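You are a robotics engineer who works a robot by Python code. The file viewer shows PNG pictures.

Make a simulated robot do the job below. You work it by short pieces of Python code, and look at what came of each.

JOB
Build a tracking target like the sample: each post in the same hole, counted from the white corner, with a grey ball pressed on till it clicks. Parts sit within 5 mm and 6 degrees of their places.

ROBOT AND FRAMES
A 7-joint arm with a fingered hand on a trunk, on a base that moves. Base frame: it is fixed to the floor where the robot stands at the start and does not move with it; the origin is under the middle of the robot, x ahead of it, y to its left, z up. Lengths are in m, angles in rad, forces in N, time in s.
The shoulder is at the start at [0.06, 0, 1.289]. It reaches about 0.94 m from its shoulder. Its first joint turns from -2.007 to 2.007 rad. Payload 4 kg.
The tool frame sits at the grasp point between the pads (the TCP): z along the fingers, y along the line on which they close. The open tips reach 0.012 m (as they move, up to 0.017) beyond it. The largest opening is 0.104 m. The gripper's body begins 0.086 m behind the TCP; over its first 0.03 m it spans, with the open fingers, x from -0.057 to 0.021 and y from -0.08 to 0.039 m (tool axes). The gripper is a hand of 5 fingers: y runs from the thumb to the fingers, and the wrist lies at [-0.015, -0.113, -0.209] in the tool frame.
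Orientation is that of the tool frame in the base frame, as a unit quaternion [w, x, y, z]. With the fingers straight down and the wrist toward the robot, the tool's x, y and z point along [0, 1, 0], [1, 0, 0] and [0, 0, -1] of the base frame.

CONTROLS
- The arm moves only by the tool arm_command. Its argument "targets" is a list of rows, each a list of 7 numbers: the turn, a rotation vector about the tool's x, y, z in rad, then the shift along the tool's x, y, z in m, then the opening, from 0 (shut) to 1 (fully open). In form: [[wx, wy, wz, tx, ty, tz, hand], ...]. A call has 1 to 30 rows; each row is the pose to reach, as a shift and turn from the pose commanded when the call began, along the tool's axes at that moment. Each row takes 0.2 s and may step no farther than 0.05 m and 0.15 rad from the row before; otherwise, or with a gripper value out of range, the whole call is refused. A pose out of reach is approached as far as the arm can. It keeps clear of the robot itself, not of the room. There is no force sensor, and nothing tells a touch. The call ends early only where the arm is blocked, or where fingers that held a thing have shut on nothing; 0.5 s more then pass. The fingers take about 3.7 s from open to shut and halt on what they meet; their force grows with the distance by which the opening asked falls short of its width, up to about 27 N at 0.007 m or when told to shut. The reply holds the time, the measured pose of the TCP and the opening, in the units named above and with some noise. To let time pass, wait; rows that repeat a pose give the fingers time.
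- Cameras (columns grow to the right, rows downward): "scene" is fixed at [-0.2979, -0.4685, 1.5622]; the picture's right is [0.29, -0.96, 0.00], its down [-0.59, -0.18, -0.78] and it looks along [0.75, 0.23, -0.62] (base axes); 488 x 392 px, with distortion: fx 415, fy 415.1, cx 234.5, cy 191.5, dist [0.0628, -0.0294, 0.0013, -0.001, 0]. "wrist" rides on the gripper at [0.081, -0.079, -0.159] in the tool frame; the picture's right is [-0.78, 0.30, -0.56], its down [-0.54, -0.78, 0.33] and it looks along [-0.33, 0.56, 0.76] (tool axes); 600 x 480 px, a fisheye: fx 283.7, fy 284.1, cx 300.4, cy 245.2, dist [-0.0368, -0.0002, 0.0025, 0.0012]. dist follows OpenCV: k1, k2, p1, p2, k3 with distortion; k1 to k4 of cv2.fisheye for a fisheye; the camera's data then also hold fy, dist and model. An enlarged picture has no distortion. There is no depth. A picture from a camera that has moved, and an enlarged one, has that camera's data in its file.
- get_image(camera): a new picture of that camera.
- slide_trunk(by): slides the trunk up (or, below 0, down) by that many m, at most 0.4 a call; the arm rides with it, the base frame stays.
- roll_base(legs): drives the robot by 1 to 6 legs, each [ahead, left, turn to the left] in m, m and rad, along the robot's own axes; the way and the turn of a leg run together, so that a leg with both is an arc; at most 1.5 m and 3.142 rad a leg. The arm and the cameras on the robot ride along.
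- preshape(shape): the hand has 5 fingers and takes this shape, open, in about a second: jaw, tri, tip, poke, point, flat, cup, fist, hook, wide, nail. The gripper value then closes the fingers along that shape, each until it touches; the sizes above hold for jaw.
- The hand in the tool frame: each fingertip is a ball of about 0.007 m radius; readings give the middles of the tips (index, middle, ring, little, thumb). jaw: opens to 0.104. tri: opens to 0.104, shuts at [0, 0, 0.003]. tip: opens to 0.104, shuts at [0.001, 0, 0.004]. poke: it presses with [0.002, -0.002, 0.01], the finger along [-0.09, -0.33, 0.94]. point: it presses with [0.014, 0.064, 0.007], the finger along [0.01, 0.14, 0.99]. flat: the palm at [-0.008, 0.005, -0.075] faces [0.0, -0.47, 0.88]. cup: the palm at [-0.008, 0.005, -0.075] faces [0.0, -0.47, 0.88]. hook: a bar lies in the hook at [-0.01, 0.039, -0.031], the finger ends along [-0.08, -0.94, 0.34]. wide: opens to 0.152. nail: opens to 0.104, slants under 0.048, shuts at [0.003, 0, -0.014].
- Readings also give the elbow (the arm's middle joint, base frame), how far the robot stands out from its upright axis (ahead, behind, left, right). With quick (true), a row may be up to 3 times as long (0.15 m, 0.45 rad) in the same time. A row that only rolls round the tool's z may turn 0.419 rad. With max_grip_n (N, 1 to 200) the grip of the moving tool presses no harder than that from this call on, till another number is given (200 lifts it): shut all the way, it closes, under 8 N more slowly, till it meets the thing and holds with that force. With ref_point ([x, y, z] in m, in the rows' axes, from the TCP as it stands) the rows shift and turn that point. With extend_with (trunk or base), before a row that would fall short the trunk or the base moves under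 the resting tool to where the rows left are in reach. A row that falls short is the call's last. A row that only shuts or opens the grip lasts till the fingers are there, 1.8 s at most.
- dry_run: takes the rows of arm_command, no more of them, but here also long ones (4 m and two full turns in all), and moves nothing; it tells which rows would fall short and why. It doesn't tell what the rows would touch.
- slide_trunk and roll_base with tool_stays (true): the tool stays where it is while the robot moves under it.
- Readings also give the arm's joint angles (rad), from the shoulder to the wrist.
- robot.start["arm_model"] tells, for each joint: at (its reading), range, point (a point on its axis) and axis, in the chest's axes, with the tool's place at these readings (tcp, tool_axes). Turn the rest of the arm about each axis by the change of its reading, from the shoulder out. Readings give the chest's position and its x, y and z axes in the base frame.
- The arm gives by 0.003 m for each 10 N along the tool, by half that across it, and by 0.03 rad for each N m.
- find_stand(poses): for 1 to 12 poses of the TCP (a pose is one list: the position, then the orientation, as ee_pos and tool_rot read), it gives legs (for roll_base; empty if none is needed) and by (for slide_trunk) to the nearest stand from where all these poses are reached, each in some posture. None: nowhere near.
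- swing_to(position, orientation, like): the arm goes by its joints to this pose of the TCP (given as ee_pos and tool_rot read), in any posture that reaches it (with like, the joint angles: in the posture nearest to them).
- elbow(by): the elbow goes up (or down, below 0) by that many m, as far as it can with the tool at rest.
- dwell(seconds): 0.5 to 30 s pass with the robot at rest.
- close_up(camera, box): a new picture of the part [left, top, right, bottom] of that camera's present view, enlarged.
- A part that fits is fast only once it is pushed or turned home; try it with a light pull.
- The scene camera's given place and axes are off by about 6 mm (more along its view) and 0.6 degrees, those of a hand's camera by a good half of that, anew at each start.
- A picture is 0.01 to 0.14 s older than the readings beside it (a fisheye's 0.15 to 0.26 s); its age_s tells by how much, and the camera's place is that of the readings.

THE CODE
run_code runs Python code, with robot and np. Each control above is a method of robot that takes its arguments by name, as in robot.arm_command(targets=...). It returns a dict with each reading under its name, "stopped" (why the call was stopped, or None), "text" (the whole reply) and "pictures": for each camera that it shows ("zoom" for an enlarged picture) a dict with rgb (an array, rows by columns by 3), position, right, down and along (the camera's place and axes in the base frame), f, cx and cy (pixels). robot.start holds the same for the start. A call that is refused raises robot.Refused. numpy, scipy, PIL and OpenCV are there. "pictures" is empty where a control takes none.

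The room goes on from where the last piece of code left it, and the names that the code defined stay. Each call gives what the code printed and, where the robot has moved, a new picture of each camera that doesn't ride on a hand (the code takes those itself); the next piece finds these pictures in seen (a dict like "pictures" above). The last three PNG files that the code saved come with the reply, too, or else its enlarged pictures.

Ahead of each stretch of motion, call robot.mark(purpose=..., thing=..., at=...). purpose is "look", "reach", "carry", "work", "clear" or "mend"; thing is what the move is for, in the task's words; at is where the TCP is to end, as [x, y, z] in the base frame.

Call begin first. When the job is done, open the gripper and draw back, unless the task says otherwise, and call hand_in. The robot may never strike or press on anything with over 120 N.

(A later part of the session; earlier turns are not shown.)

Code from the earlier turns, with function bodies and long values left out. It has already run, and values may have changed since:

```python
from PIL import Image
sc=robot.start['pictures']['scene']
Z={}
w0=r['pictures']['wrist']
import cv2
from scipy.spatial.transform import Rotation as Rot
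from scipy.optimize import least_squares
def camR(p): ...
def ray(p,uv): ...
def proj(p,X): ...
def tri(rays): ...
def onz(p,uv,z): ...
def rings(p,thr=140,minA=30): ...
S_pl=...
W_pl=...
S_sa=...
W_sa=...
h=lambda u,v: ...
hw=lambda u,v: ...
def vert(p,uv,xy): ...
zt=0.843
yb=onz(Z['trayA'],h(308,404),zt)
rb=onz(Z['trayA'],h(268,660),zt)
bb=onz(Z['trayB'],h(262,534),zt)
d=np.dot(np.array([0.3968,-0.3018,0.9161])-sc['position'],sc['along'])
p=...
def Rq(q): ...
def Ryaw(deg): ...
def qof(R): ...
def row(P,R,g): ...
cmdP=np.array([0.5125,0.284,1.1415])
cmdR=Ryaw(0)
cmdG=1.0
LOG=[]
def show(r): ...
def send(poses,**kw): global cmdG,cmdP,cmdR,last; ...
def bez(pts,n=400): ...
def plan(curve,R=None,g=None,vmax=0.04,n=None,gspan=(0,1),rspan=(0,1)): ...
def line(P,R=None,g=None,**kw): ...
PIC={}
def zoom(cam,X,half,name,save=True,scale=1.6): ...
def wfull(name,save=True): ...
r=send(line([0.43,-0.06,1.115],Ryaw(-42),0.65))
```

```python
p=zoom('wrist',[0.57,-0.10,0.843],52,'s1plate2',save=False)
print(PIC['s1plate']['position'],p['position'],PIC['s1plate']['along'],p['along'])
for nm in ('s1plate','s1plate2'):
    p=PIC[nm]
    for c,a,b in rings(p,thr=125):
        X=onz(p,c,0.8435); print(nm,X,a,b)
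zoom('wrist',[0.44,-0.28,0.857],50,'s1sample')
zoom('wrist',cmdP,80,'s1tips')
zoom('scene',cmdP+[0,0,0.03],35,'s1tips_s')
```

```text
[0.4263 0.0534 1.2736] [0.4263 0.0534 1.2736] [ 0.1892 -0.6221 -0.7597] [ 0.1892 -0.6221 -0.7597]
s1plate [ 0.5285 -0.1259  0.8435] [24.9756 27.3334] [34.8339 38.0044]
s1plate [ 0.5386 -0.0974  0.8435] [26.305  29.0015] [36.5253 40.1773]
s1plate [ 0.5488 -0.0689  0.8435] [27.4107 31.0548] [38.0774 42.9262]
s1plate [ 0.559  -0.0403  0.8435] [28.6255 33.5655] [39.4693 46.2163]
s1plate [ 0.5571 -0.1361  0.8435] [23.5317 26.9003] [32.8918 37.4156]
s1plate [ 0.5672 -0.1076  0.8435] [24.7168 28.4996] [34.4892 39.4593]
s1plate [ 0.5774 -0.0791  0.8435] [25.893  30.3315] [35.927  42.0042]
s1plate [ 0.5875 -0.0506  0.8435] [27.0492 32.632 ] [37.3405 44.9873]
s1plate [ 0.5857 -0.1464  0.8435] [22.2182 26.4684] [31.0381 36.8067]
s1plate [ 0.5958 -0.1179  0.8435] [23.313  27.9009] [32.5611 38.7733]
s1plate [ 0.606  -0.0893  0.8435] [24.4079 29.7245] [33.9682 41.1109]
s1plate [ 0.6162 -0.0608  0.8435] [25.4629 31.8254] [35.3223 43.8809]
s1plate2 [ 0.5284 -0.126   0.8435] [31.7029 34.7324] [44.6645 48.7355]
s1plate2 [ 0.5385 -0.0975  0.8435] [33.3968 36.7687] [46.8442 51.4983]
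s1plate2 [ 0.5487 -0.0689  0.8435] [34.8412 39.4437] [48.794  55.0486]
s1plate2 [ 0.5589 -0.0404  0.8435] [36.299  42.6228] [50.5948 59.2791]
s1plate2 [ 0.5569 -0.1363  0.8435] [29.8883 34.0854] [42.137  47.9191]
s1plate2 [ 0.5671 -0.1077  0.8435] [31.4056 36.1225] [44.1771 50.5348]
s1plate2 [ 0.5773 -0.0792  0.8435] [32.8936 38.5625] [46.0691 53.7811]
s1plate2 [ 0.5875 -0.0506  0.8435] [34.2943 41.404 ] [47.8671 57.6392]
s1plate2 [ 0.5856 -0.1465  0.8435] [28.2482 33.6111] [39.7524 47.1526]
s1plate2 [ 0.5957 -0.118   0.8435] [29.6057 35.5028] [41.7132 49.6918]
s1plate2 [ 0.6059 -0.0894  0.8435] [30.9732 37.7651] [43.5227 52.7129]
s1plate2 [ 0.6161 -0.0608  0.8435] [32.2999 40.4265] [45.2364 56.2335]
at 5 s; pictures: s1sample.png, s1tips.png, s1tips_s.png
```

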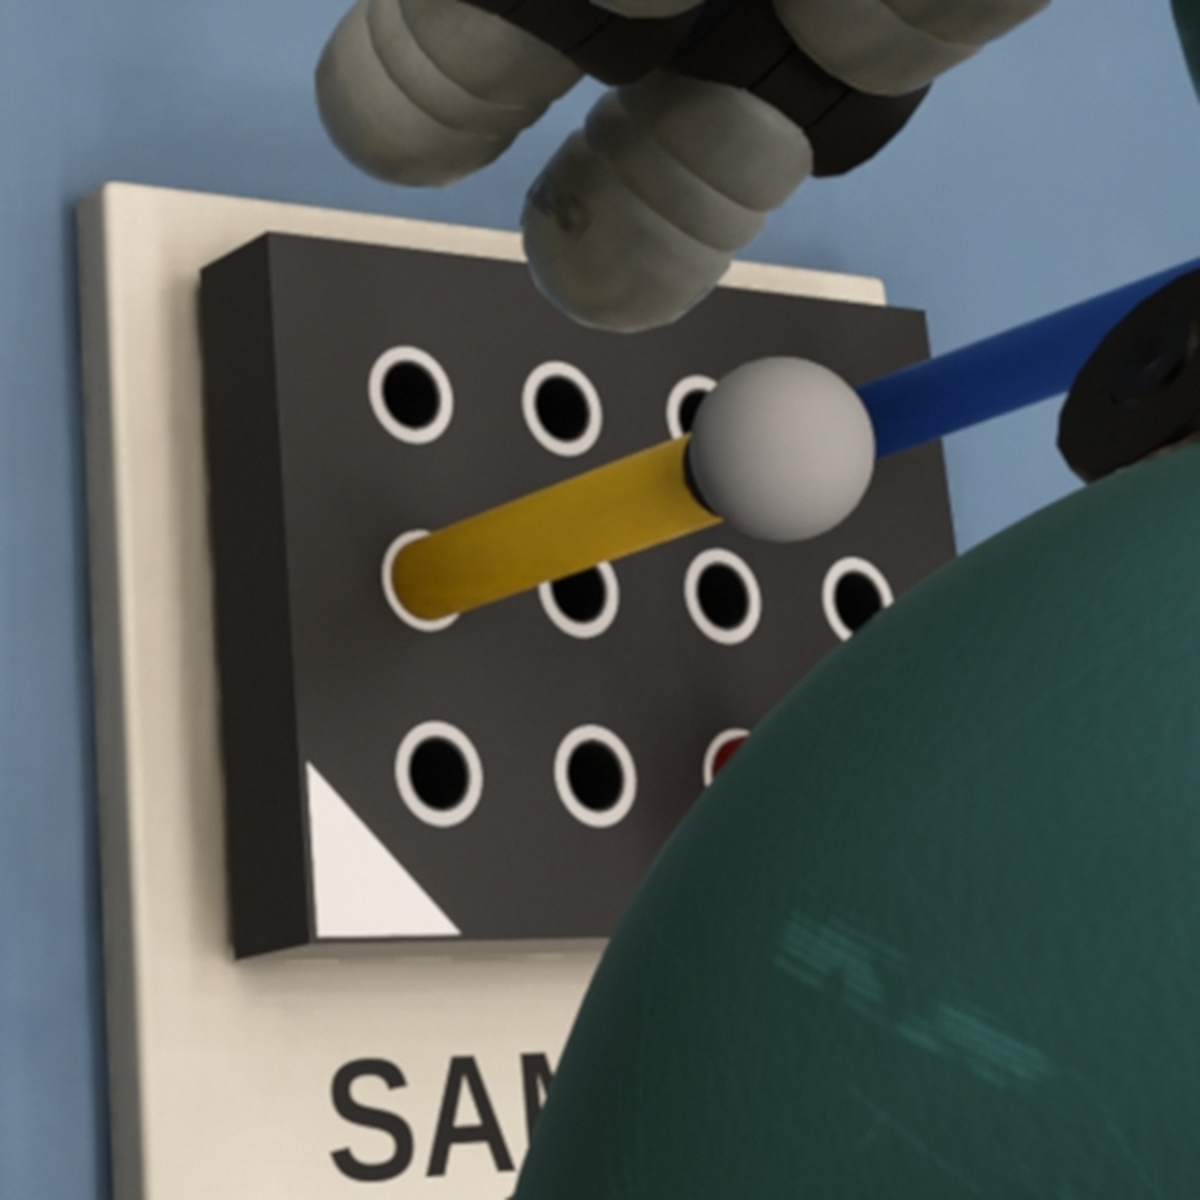

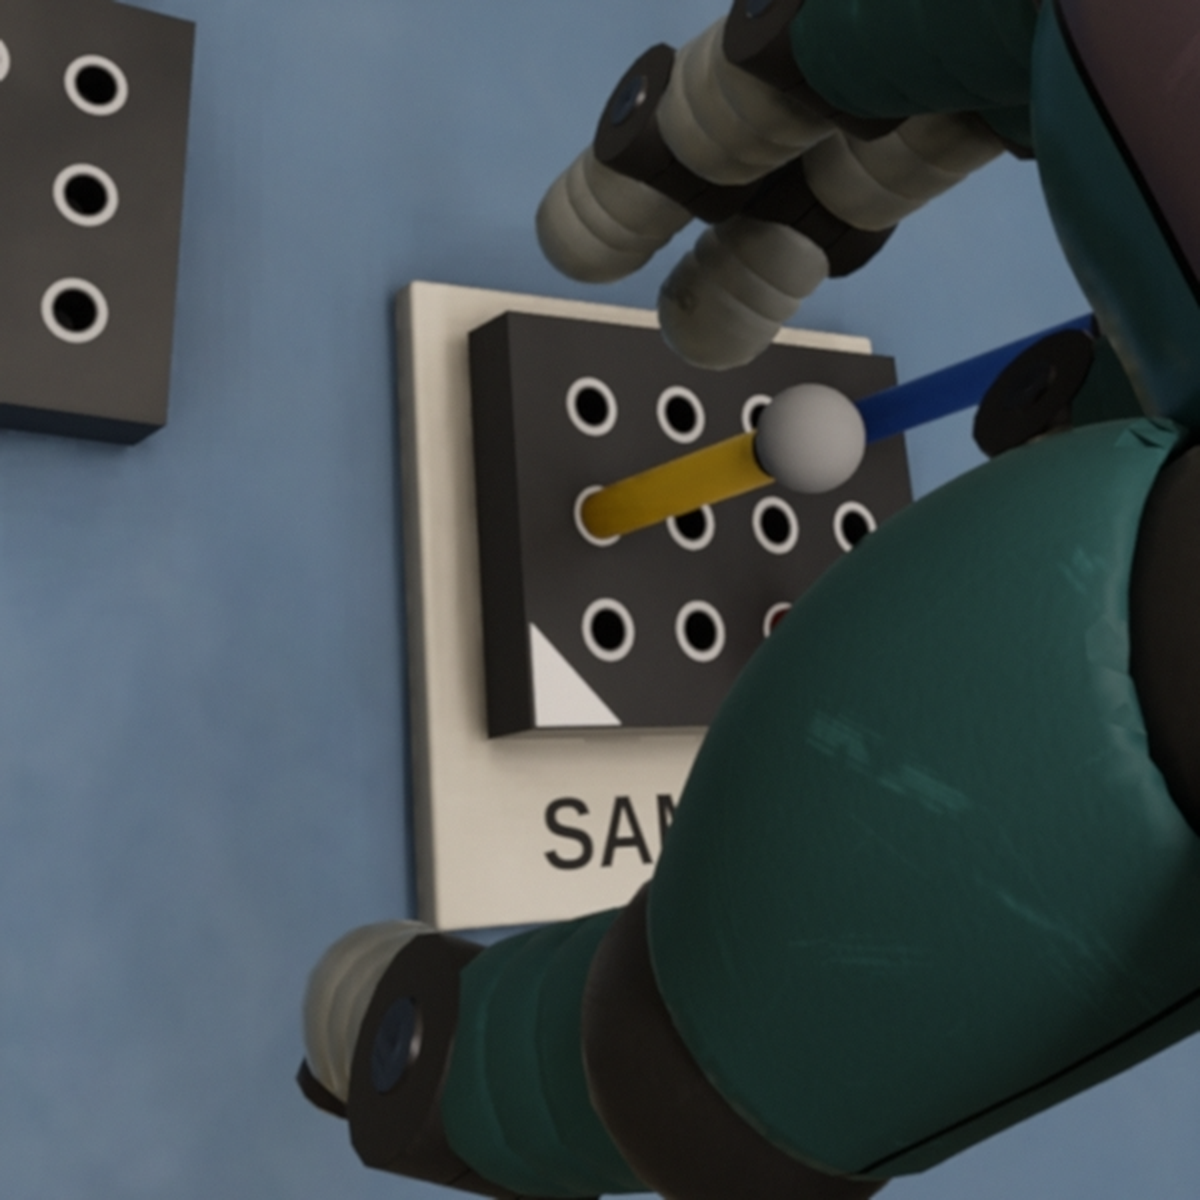

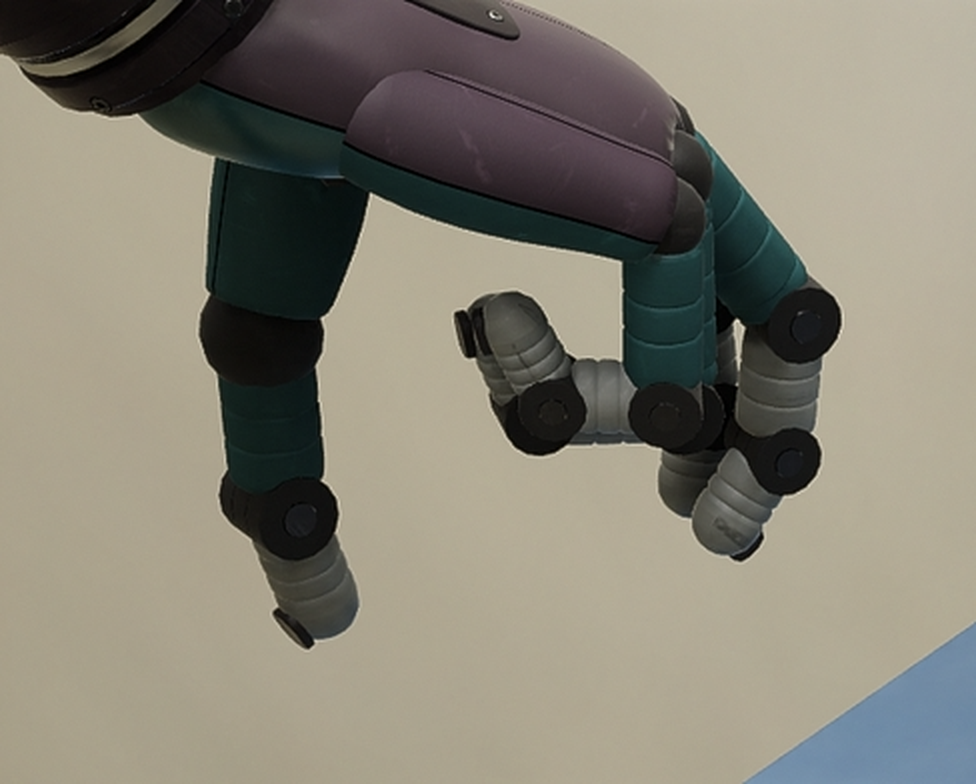

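```python
r=send(plan(bez([cmdP,[0.30,-0.45,1.10],[0.262,-0.558,1.06],[0.262,-0.558,0.995]]),Ryaw(-85),0.32))
wfull('s2'); zoom('wrist',[0.29,-0.58,0.9],90,'s2tray')
zoom('scene',[0.28,-0.57,0.94],65,'s2_s')
```

```text
t 9.7 stopped None pos [0.2631, -0.5575, 0.9959] cmd [ 0.262 -0.558  0.995] rot err(deg,base) [ 0.35 -0.21  0.27] w 0.0343
  tips [[0.0079, 0.0231, 0.0039], [-0.0098, 0.0234, 0.0042], [-0.0257, -0.0073, -0.0547], [-0.0362, -0.008, -0.062], [-0.0002, -0.0235, 0.0025]]
  joints [1.302, 0.944, 0.147, 1.607, 1.4, -0.253, -1.251] chest [0.0008, -0.0019, 1.2892]
at 10 s; pictures: scene, s2.png, s2tray.png, s2_s.png
```

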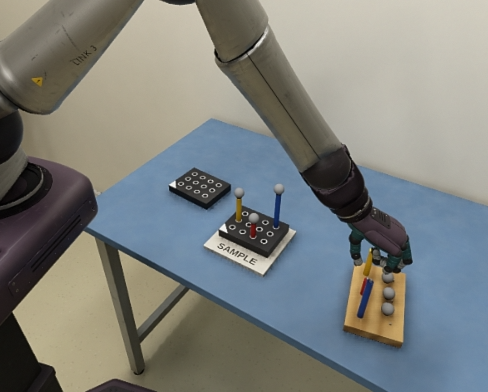

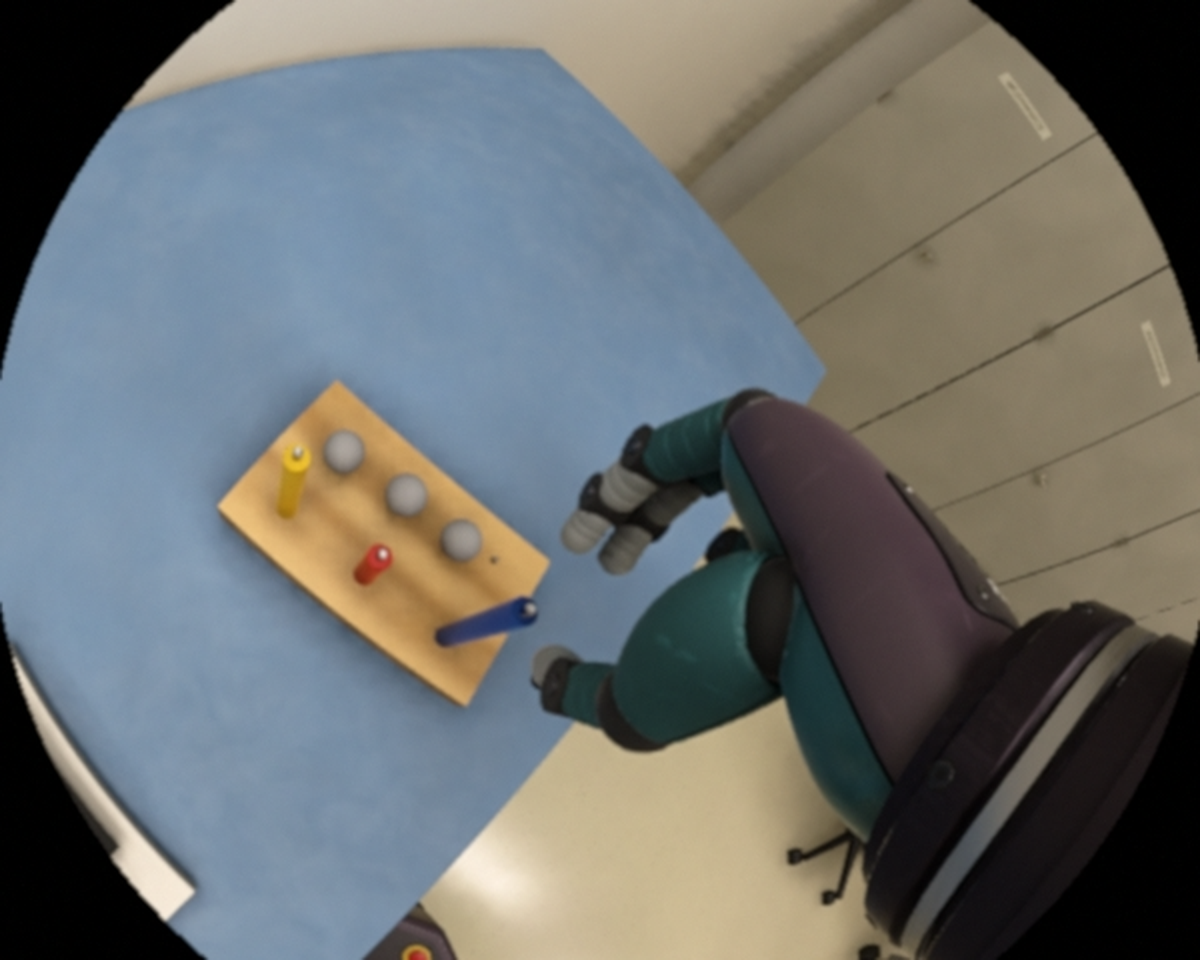

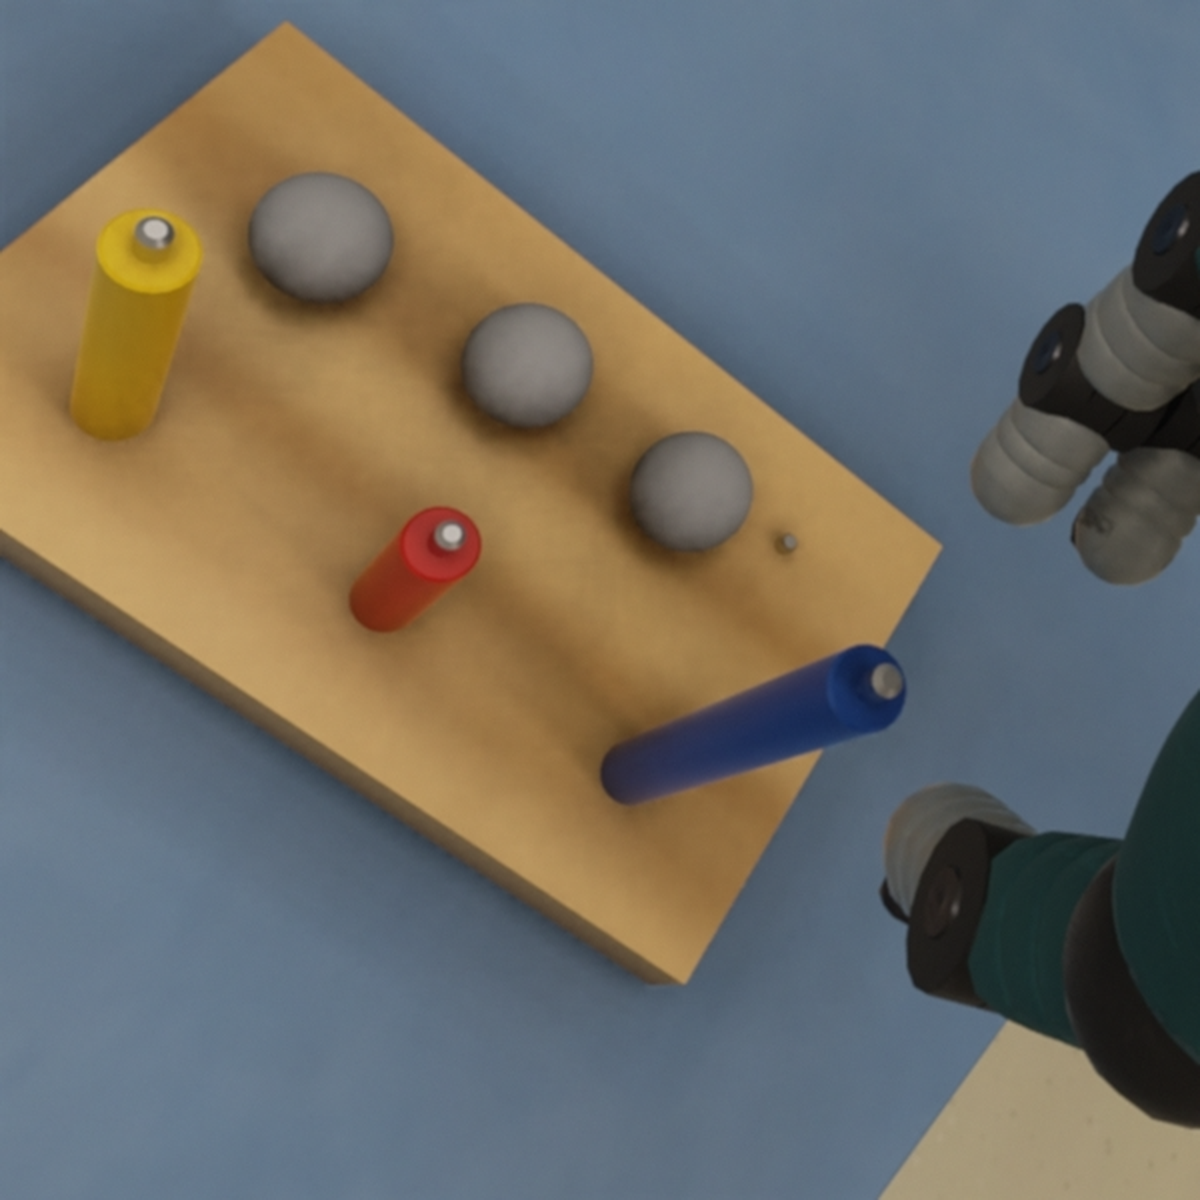

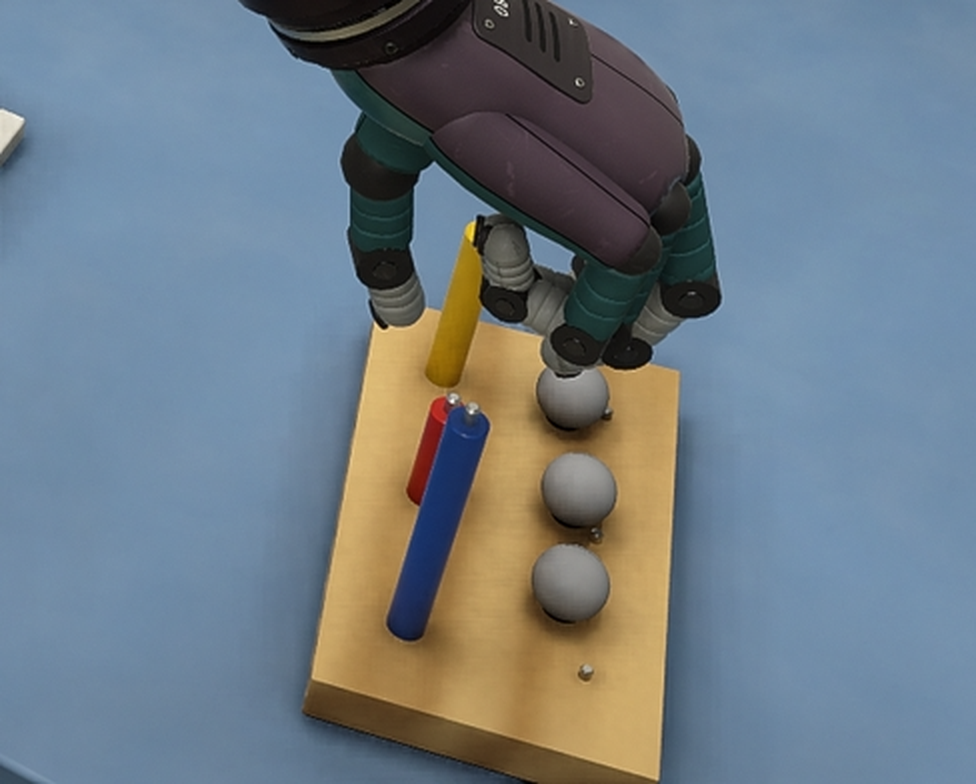

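```python
from scipy.ndimage import map_coordinates, gaussian_filter
def projN(p,X):
    c=(np.atleast_2d(X)-np.array(p['position']))@camR(p)
    return np.c_[p['cx']+p['f']*c[:,0]/c[:,2],p['cy']+p['f']*c[:,1]/c[:,2]]
def raysN(p,uv):
    uv=np.atleast_2d(uv); d=np.c_[(uv[:,0]-p['cx'])/p['f'],(uv[:,1]-p['cy'])/p['f'],np.ones(len(uv))]@camR(p).T
    return d/np.linalg.norm(d,axis=1)[:,None]
def edges(p,pts,nrm,w=4,sig=0.8):
    if 'sm' not in p: p['sm']=np.stack([gaussian_filter(p['rgb'][...,k].astype(float),sig) for k in range(3)],-1)
    s=np.arange(-w,w+.01,0.25)
    xy=pts[:,None,:]+s[None,:,None]*nrm[:,None,:]
    I=np.stack([map_coordinates(p['sm'][...,k],[xy[...,1],xy[...,0]],order=1,mode='nearest') for k in range(3)],-1)
    g=np.linalg.norm(I[:,4:]-I[:,:-4],axis=2); ss=s[2:-2]
    k=g.argmax(1); gm=g.max(1)
    wt=np.clip(g-0.7*gm[:,None],0,None)*(np.abs(ss[None]-ss[k][:,None])<2.5)
    off=(wt*ss).sum(1)/np.maximum(wt.sum(1),1e-9)
    return pts+off[:,None]*nrm,gm
def conepts(p,d,al,ang):
    Rc=camR(p); e1=Rc[:,0]-d*(Rc[:,0]@d); e1/=np.linalg.norm(e1); e2=np.cross(d,e1)
    D=np.cos(al)*d+np.sin(al)*(np.cos(ang)[:,None]*e1+np.sin(ang)[:,None]*e2)
    return projN(p,np.array(p['position'])+D)
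def fitsphere(p,uv,rpx,arcs=((0,360),),w=5,al_fix=None,gmin=3):
    # arcs in picture degrees (0 right, 90 down)
    d=raysN(p,uv)[0]; al=np.mean([np.arccos(d@raysN(p,np.array(uv)+o)[0]) for o in ([rpx,0],[0,rpx],[-rpx,0],[0,-rpx])])
    if al_fix: al=al_fix
    ang=np.radians(np.concatenate([np.arange(a,b,3.) for a,b in arcs])); uv=np.array(uv,float)
    for it,ww in enumerate((w,w*.7,2.5)):
        P=conepts(p,d,al,ang); n=P-uv; n/=np.linalg.norm(n,axis=1)[:,None]
        E,g=edges(p,P,n,ww); E=E[g>gmin]; D=raysN(p,E)
        f=lambda x:(np.arccos(np.clip(D@raysN(p,x[:2])[0],-1,1))-(al_fix or x[2]/p['f']))*p['f']
        s=least_squares(f,[*uv,al*p['f']],loss='cauchy',f_scale=0.4); uv=s.x[:2]; al=al_fix or s.x[2]/p['f']; d=raysN(p,uv)[0]
    return dict(uv=uv,al=al,res=np.median(np.abs(s.fun)),E=E,C=conepts(p,d,al,np.radians(np.arange(0,360,4.))))
def overlay(p,name,sets,scale=2,crop=None):
    im=np.array(Image.fromarray(p['rgb']).resize((p['rgb'].shape[1]*scale,p['rgb'].shape[0]*scale),Image.LANCZOS))
    cols=[(255,0,0),(0,255,0),(255,255,0),(255,0,255),(0,255,255)]
    for i,S in enumerate(sets):
        for u,v in np.atleast_2d(S): cv2.circle(im,(int(round(((u+.5)*scale-.5)*16)),int(round(((v+.5)*scale-.5)*16))),16,cols[i%5],-1,cv2.LINE_AA,4)
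    if crop is not None: im=im[max(0,int(crop[1]*scale)):int(crop[3]*scale),max(0,int(crop[0]*scale)):int(crop[2]*scale)]
    Image.fromarray(im).save(name+'.png')
p=PIC['s2tray']
F={}
F['b1w']=fitsphere(p,h(321,237),34);F['b2w']=fitsphere(p,h(528,365),31.5);F['b3w']=fitsphere(p,h(691,491),30)
F['iw']=fitsphere(p,h(1020,476),24,((60,220),));F['mw']=fitsphere(p,h(1124,536),23.5,((40,160),));F['tw']=fitsphere(p,h(948,846),31,((170,290),))
F['b1s']=fitsphere(Z['trayA'],h(589,446),38.5,((150,375),));F['b2s']=fitsphere(Z['trayB'],h(638,239),40.5,((150,420),));F['b3s']=fitsphere(Z['trayB'],h(620,442),42,((150,420),))
for k,v in F.items(): print(k,v['uv'],v['al'],v['res'])
overlay(p,'ov',[np.vstack([F[k]['E'] for k in F if k[-1]=='w']),np.vstack([F[k]['C'] for k in F if k[-1]=='w'])])
for nm,st in (('s1plate2',0),('s2tray',1)):
    p=PIC[nm]; r=LOG[st][2]; Rt=Rq(r['tool_rot'])
    print(Rt.inv().apply(p['position']-np.array(r['ee_pos'])), (Rt.inv().as_matrix()@camR(p)).T)
Rt=Rq(robot.start['tool_rot']);print(Rt.inv().apply(w0['position']-np.array(robot.start['ee_pos'])), (Rt.inv().as_matrix()@camR(w0)).T)
zoom('wrist',cmdP+[0,0,-0.015],48,'s2tips')
print(last['text'])
```

```text
b1w [160.8039 116.8719] 0.03663540277616032 0.35906105316066794
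b2w [264.9069 181.0018] 0.03650704961422804 0.34618514372218595
b3w [346.8936 244.5053] 0.03630980128067218 0.34298878722521775
iw [510.0603 236.6956] 0.0324876661236064 0.07621457683824778
mw [562.3798 265.9063] 0.033374348400013576 0.18368110307031638
tw [472.1979 422.6679] 0.037119981334727985 0.23290723255842877
b1s [293.6295 222.3678] 0.0126808476326962 0.07120950171153148
b2s [318.1823 119.263 ] 0.013035601579993748 0.11539855562849244
b3s [309.0062 220.5523] 0.013417574003806417 0.09828642560174111
[ 0.0802 -0.0778 -0.1569] [[-0.7768  0.2957 -0.5559]
 [-0.5346 -0.7763  0.3341]
 [-0.3328  0.5567  0.7611]]
[ 0.0805 -0.0777 -0.158 ] [[-0.7745  0.2959 -0.559 ]
 [-0.5361 -0.7763  0.3318]
 [-0.3358  0.5566  0.7599]]
[ 0.0816 -0.078  -0.1573] [[-0.7761  0.2953 -0.5572]
 [-0.5352 -0.7757  0.3344]
 [-0.3334  0.5577  0.7601]]
time_s: 9.7
ee_pos: [0.2631, -0.5575, 0.9959]
tool_rot: [-0.003, 0.999, 0.046, 0.002]
width: 0.0343
shape: tri
fingertips: [[0.0079, 0.0231, 0.0039], [-0.0098, 0.0234, 0.0042], [-0.0257, -0.0073, -0.0547], [-0.0362, -0.008, -0.062], [-0.0002, -0.0235, 0.0025]]
joint angles: [1.302, 0.944, 0.147, 1.607, 1.4, -0.253, -1.251]
elbow: [0.1363, -0.2715, 1.4953]
joints allow a turn about the tool's z of: [2.443, -2.793]
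trunk travel left (down, up): [-0.869, 0.121]
robot x, y, heading: [-0.0012, -0.0032, 0.0]
stands out: [0.292, 0.276, 0.276, 0.62]
chest position: [0.0008, -0.0019, 1.2892]
chest axes: [[1.0, 0.0, -0.0006], [0.0, 1.0, 0.0013], [0.0006, -0.0013, 1.0]]
at 10 s; pictures: ov.png, s2tips.png
```

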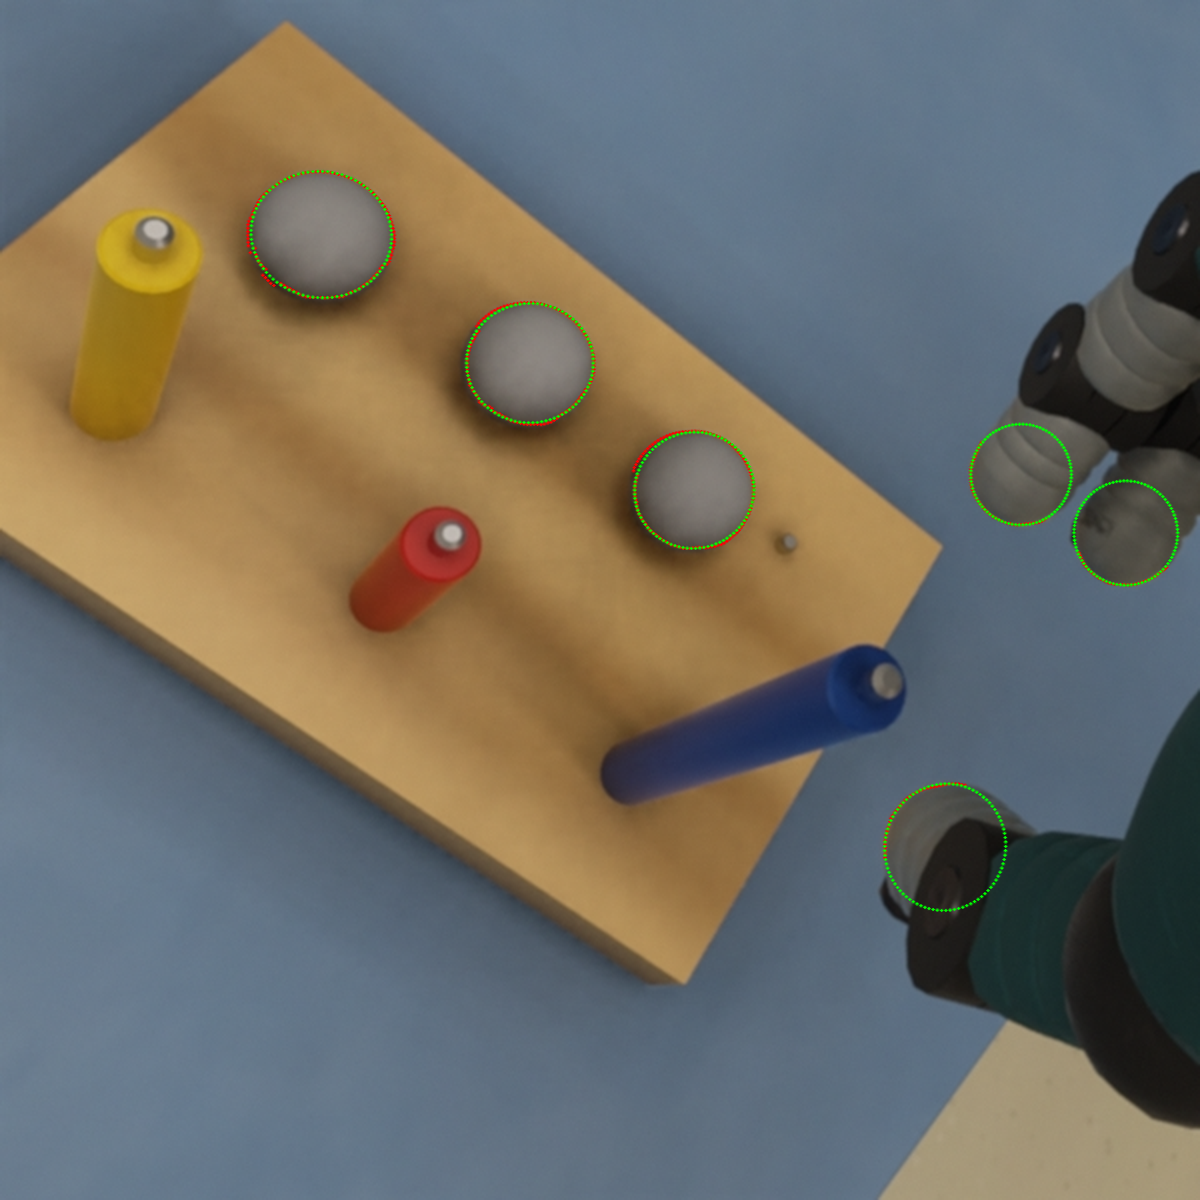

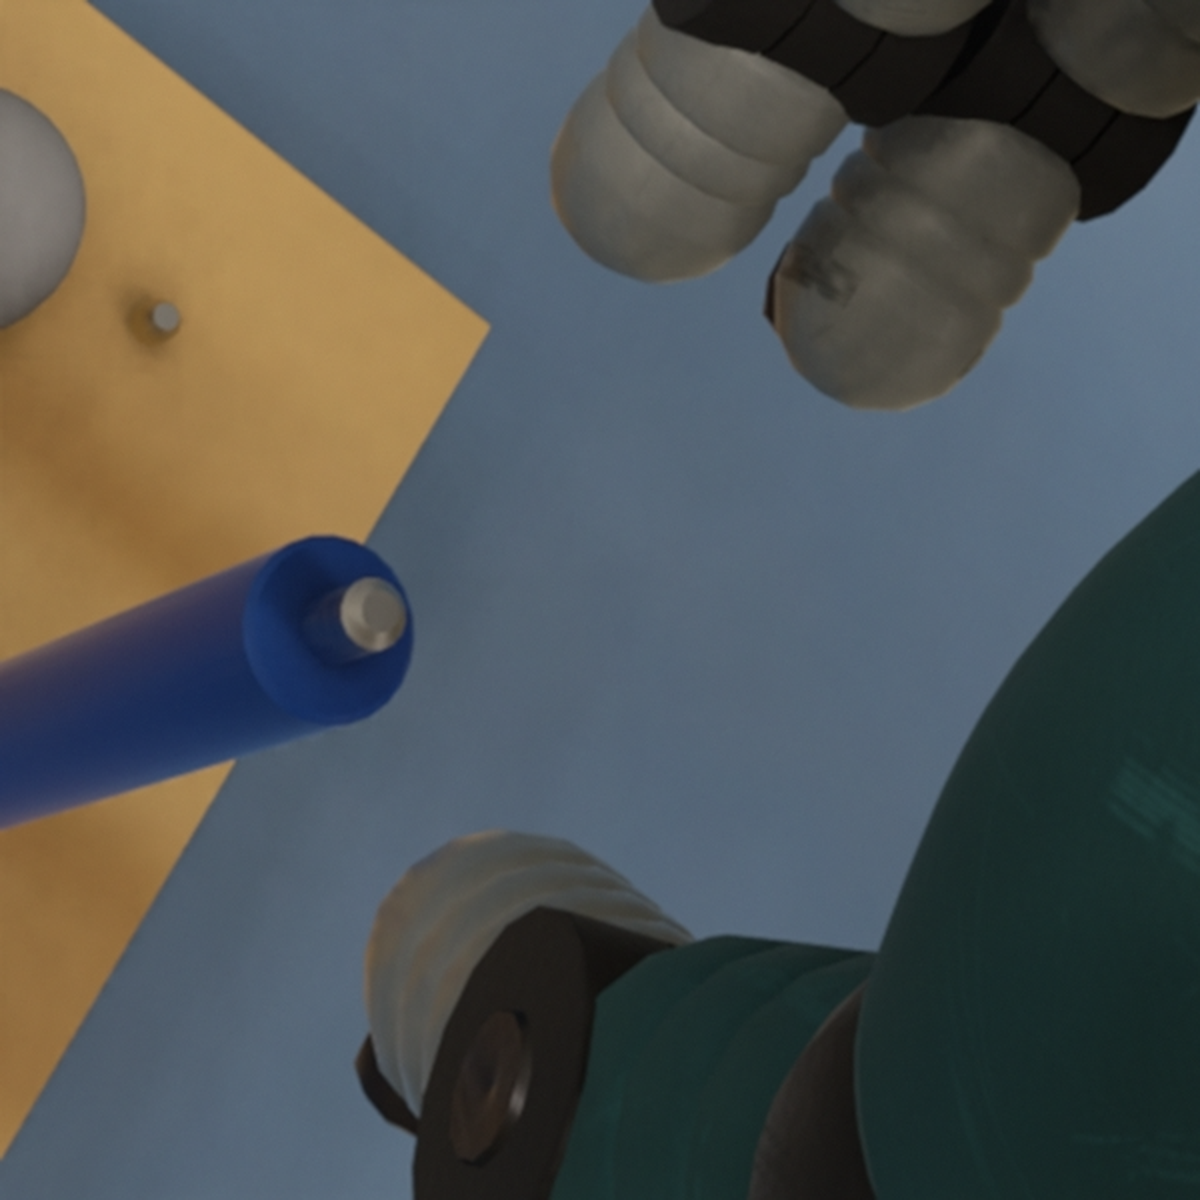

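```python
OBS=[]  # (picture, stop, key, uv, sigma_px)
STOP={'s0':dict(r=robot.start,cam=w0),'s1':dict(r=LOG[0][2],cam=PIC['s1plate2']),'s2':dict(r=LOG[1][2],cam=PIC['s2tips'])}
def ob(p,stop,key,uv,s=0.5): OBS.append((p,stop,key,np.array(uv,float),s))
def iswrist(p): return np.linalg.norm(np.array(p['position'])-sc['position'])>1e-3
for k,v in S_pl.items(): ob(Z['plate'],None,('plate',)+k,v,0.2)
for k,v in W_pl.items(): ob(Z['wplate'],'s0',('plate',)+k,v,0.2)
for k,v in S_sa.items(): ob(Z['sample2'],None,('sample',)+k,v,0.2)
for k,v in W_sa.items(): ob(Z['wsample'],'s0',('sample',)+k,v,0.2)
GR={'plate':np.array([0.558,-0.043,0.8435,np.radians(-109.7)]),'sample':np.array([0.4156,-0.241,0.857,np.radians(-106)])}
def hole(g,i,j,pitch=0.03):
    a=g[3]; return g[:3]+pitch*(i*np.array([np.cos(a),np.sin(a),0])+j*np.array([-np.sin(a),np.cos(a),0]))
def addrings(p,stop,which,thr=125,s=0.2):
    n=0
    for c,a,b in rings(p,thr=thr):
        if not(0.62<a[0]/b[0]<0.8 and 0.62<a[1]/b[1]<0.8 and abs(a[0]/b[0]-a[1]/b[1])<0.03): continue
        X=onz(p,c,GR[which][2]); d,k=min((np.linalg.norm(hole(GR[which],i,j)-X),(i,j)) for i in range(4) for j in range(3))
        if d<0.012: ob(p,stop,(which,)+k,c,s); n+=1
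    return n
print(addrings(PIC['s1plate2'],'s1','plate'),addrings(PIC['s1sample'],'s1','sample'))
p=PIC['s2tray']
for k,uv in dict(ypin=(155,230),rpin=(451,534),bpin=(889,682),tpin=(789,542),c1=(287,21),c2=(943,547),c3=(685,984)).items(): ob(p,'s2',('pt',k),h(*uv),0.5)
for k,(n,uv) in dict(ypin=('trayA',(405,69)),rpin=('trayA',(331,455)),bpin=('trayB',(407,60)),tpin=('trayB',(655,630)),c1=('trayA',(821,399)),c3=('trayB',(57,651))).items(): ob(Z[n],None,('pt',k),h(*uv),0.5)
ob(PIC['s2tips'],'s2',('pt','bpin'),h(379,612),0.7);ob(PIC['s2tips'],'s2',('pt','tpin'),h(165,317),0.7);ob(PIC['s2tips'],'s2',('pt','c2'),h(491,325),0.7)
ob(Z['wsample'],'s0',('pt','rpin'),hw(1113,924),0.7)
for k in '123': ob(p,'s2',('pt','b'+k),F['b'+k+'w']['uv']+[-0.6,0.6],0.8); ob(Z['trayA' if k=='1' else 'trayB'],None,('pt','b'+k),F['b'+k+'s']['uv'],0.4)
f=fitsphere(PIC['s1sample'],h(782,449),46,((220,500),)); ob(PIC['s1sample'],'s1',('pt','sy'),f['uv'],0.3); print(f['uv'],f['al'],f['res']); F['syw']=f
f=fitsphere(Z['sample2'],h(332,126),25,((130,410),),w=3); ob(Z['sample2'],None,('pt','sy'),f['uv'],0.3); print(f['uv'],f['al'],f['res']); F['sys']=f
T={}
spec=[('s2tips','s2',0,(661,172),55,(50,215)),('s2tips','s2',1,(889,296),56,(30,150)),('s2tips','s2',4,(495,960),65,(170,285)),
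      ('s1tips','s1',0,(592,226),28,(50,215)),('s1tips','s1',1,(716,311),28,(40,160)),('s1tips','s1',4,(383,1000),40,(150,275)),
      ('s1tips_s','s1',4,(322,603),18,(-10,95)),('s1tips_s','s1',1,(727,522),16.5,(80,190)),('s1tips_s','s1',0,(691,486),15.5,(95,190)),('s2_s','s2',4,(402,304),11.5,(-10,120))]
sets={}
for n,st,i,uv,r,arc in spec:
    f=fitsphere(PIC[n],h(*uv),r,(arc,),w=3); T[n,i]=f
    rr=STOP[st]['r']; X=np.array(rr['ee_pos'])+Rq(rr['tool_rot']).apply(rr['fingertips'][i])
    print(n,i,f['uv'],'R mm',1000*np.sin(f['al'])*np.linalg.norm(X-PIC[n]['position']),f['res'],'pred',proj(PIC[n],X))
    sets.setdefault(n,[]).append(f)
for n in ('s2tips','s1tips','s1tips_s'): overlay(PIC[n],'ov'+n,[np.vstack([f['E'] for f in sets[n]]),np.vstack([f['C'] for f in sets[n]])])
```

```text
12 5
[390.752  223.8593] 0.028165157025349198 0.0667478774661526
[165.5114  62.8275] 0.012510630359528326 0.0929430825833735
s2tips 0 [329.5183  85.8454] R mm 6.729222209549983 0.32508690117076755 pred [354.969   70.6246]
s2tips 1 [440.8468 145.533 ] R mm 7.414458419159828 0.2660915993718011 pred [462.8729 140.4284]
s2tips 4 [248.8762 484.3028] R mm 7.198466409528955 0.22015378767820515 pred [288.2852 453.8284]
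s1tips 0 [297.4547 111.5716] R mm 6.733422803391717 0.08214779152247154 pred [316.5567 101.1249]
s1tips 1 [357.9884 153.0932] R mm 7.293216104128934 0.14693088131910875 pred [376.5337 143.2858]
s1tips 4 [192.8019 504.6015] R mm 7.341447818940726 0.18530677275581647 pred [216.4927 487.3771]
s1tips_s 4 [159.0333 299.602 ] R mm 7.423317368205577 0.0752577122002981 pred [148.7062 294.4438]
s1tips_s 1 [362.5303 260.1028] R mm 6.726157244121554 0.06862504162172195 pred [356.5314 252.4145]
s1tips_s 0 [345.7002 241.4059] R mm 6.840713205661543 0.049901633177361474 pred [339.3198 234.6341]
s2_s 4 [198.9627 150.3652] R mm 7.527064418912902 0.05551036876488091 pred [201.6264 148.2073]
at 10 s; pictures: ovs2tips.png, ovs1tips.png, ovs1tips_s.png
```

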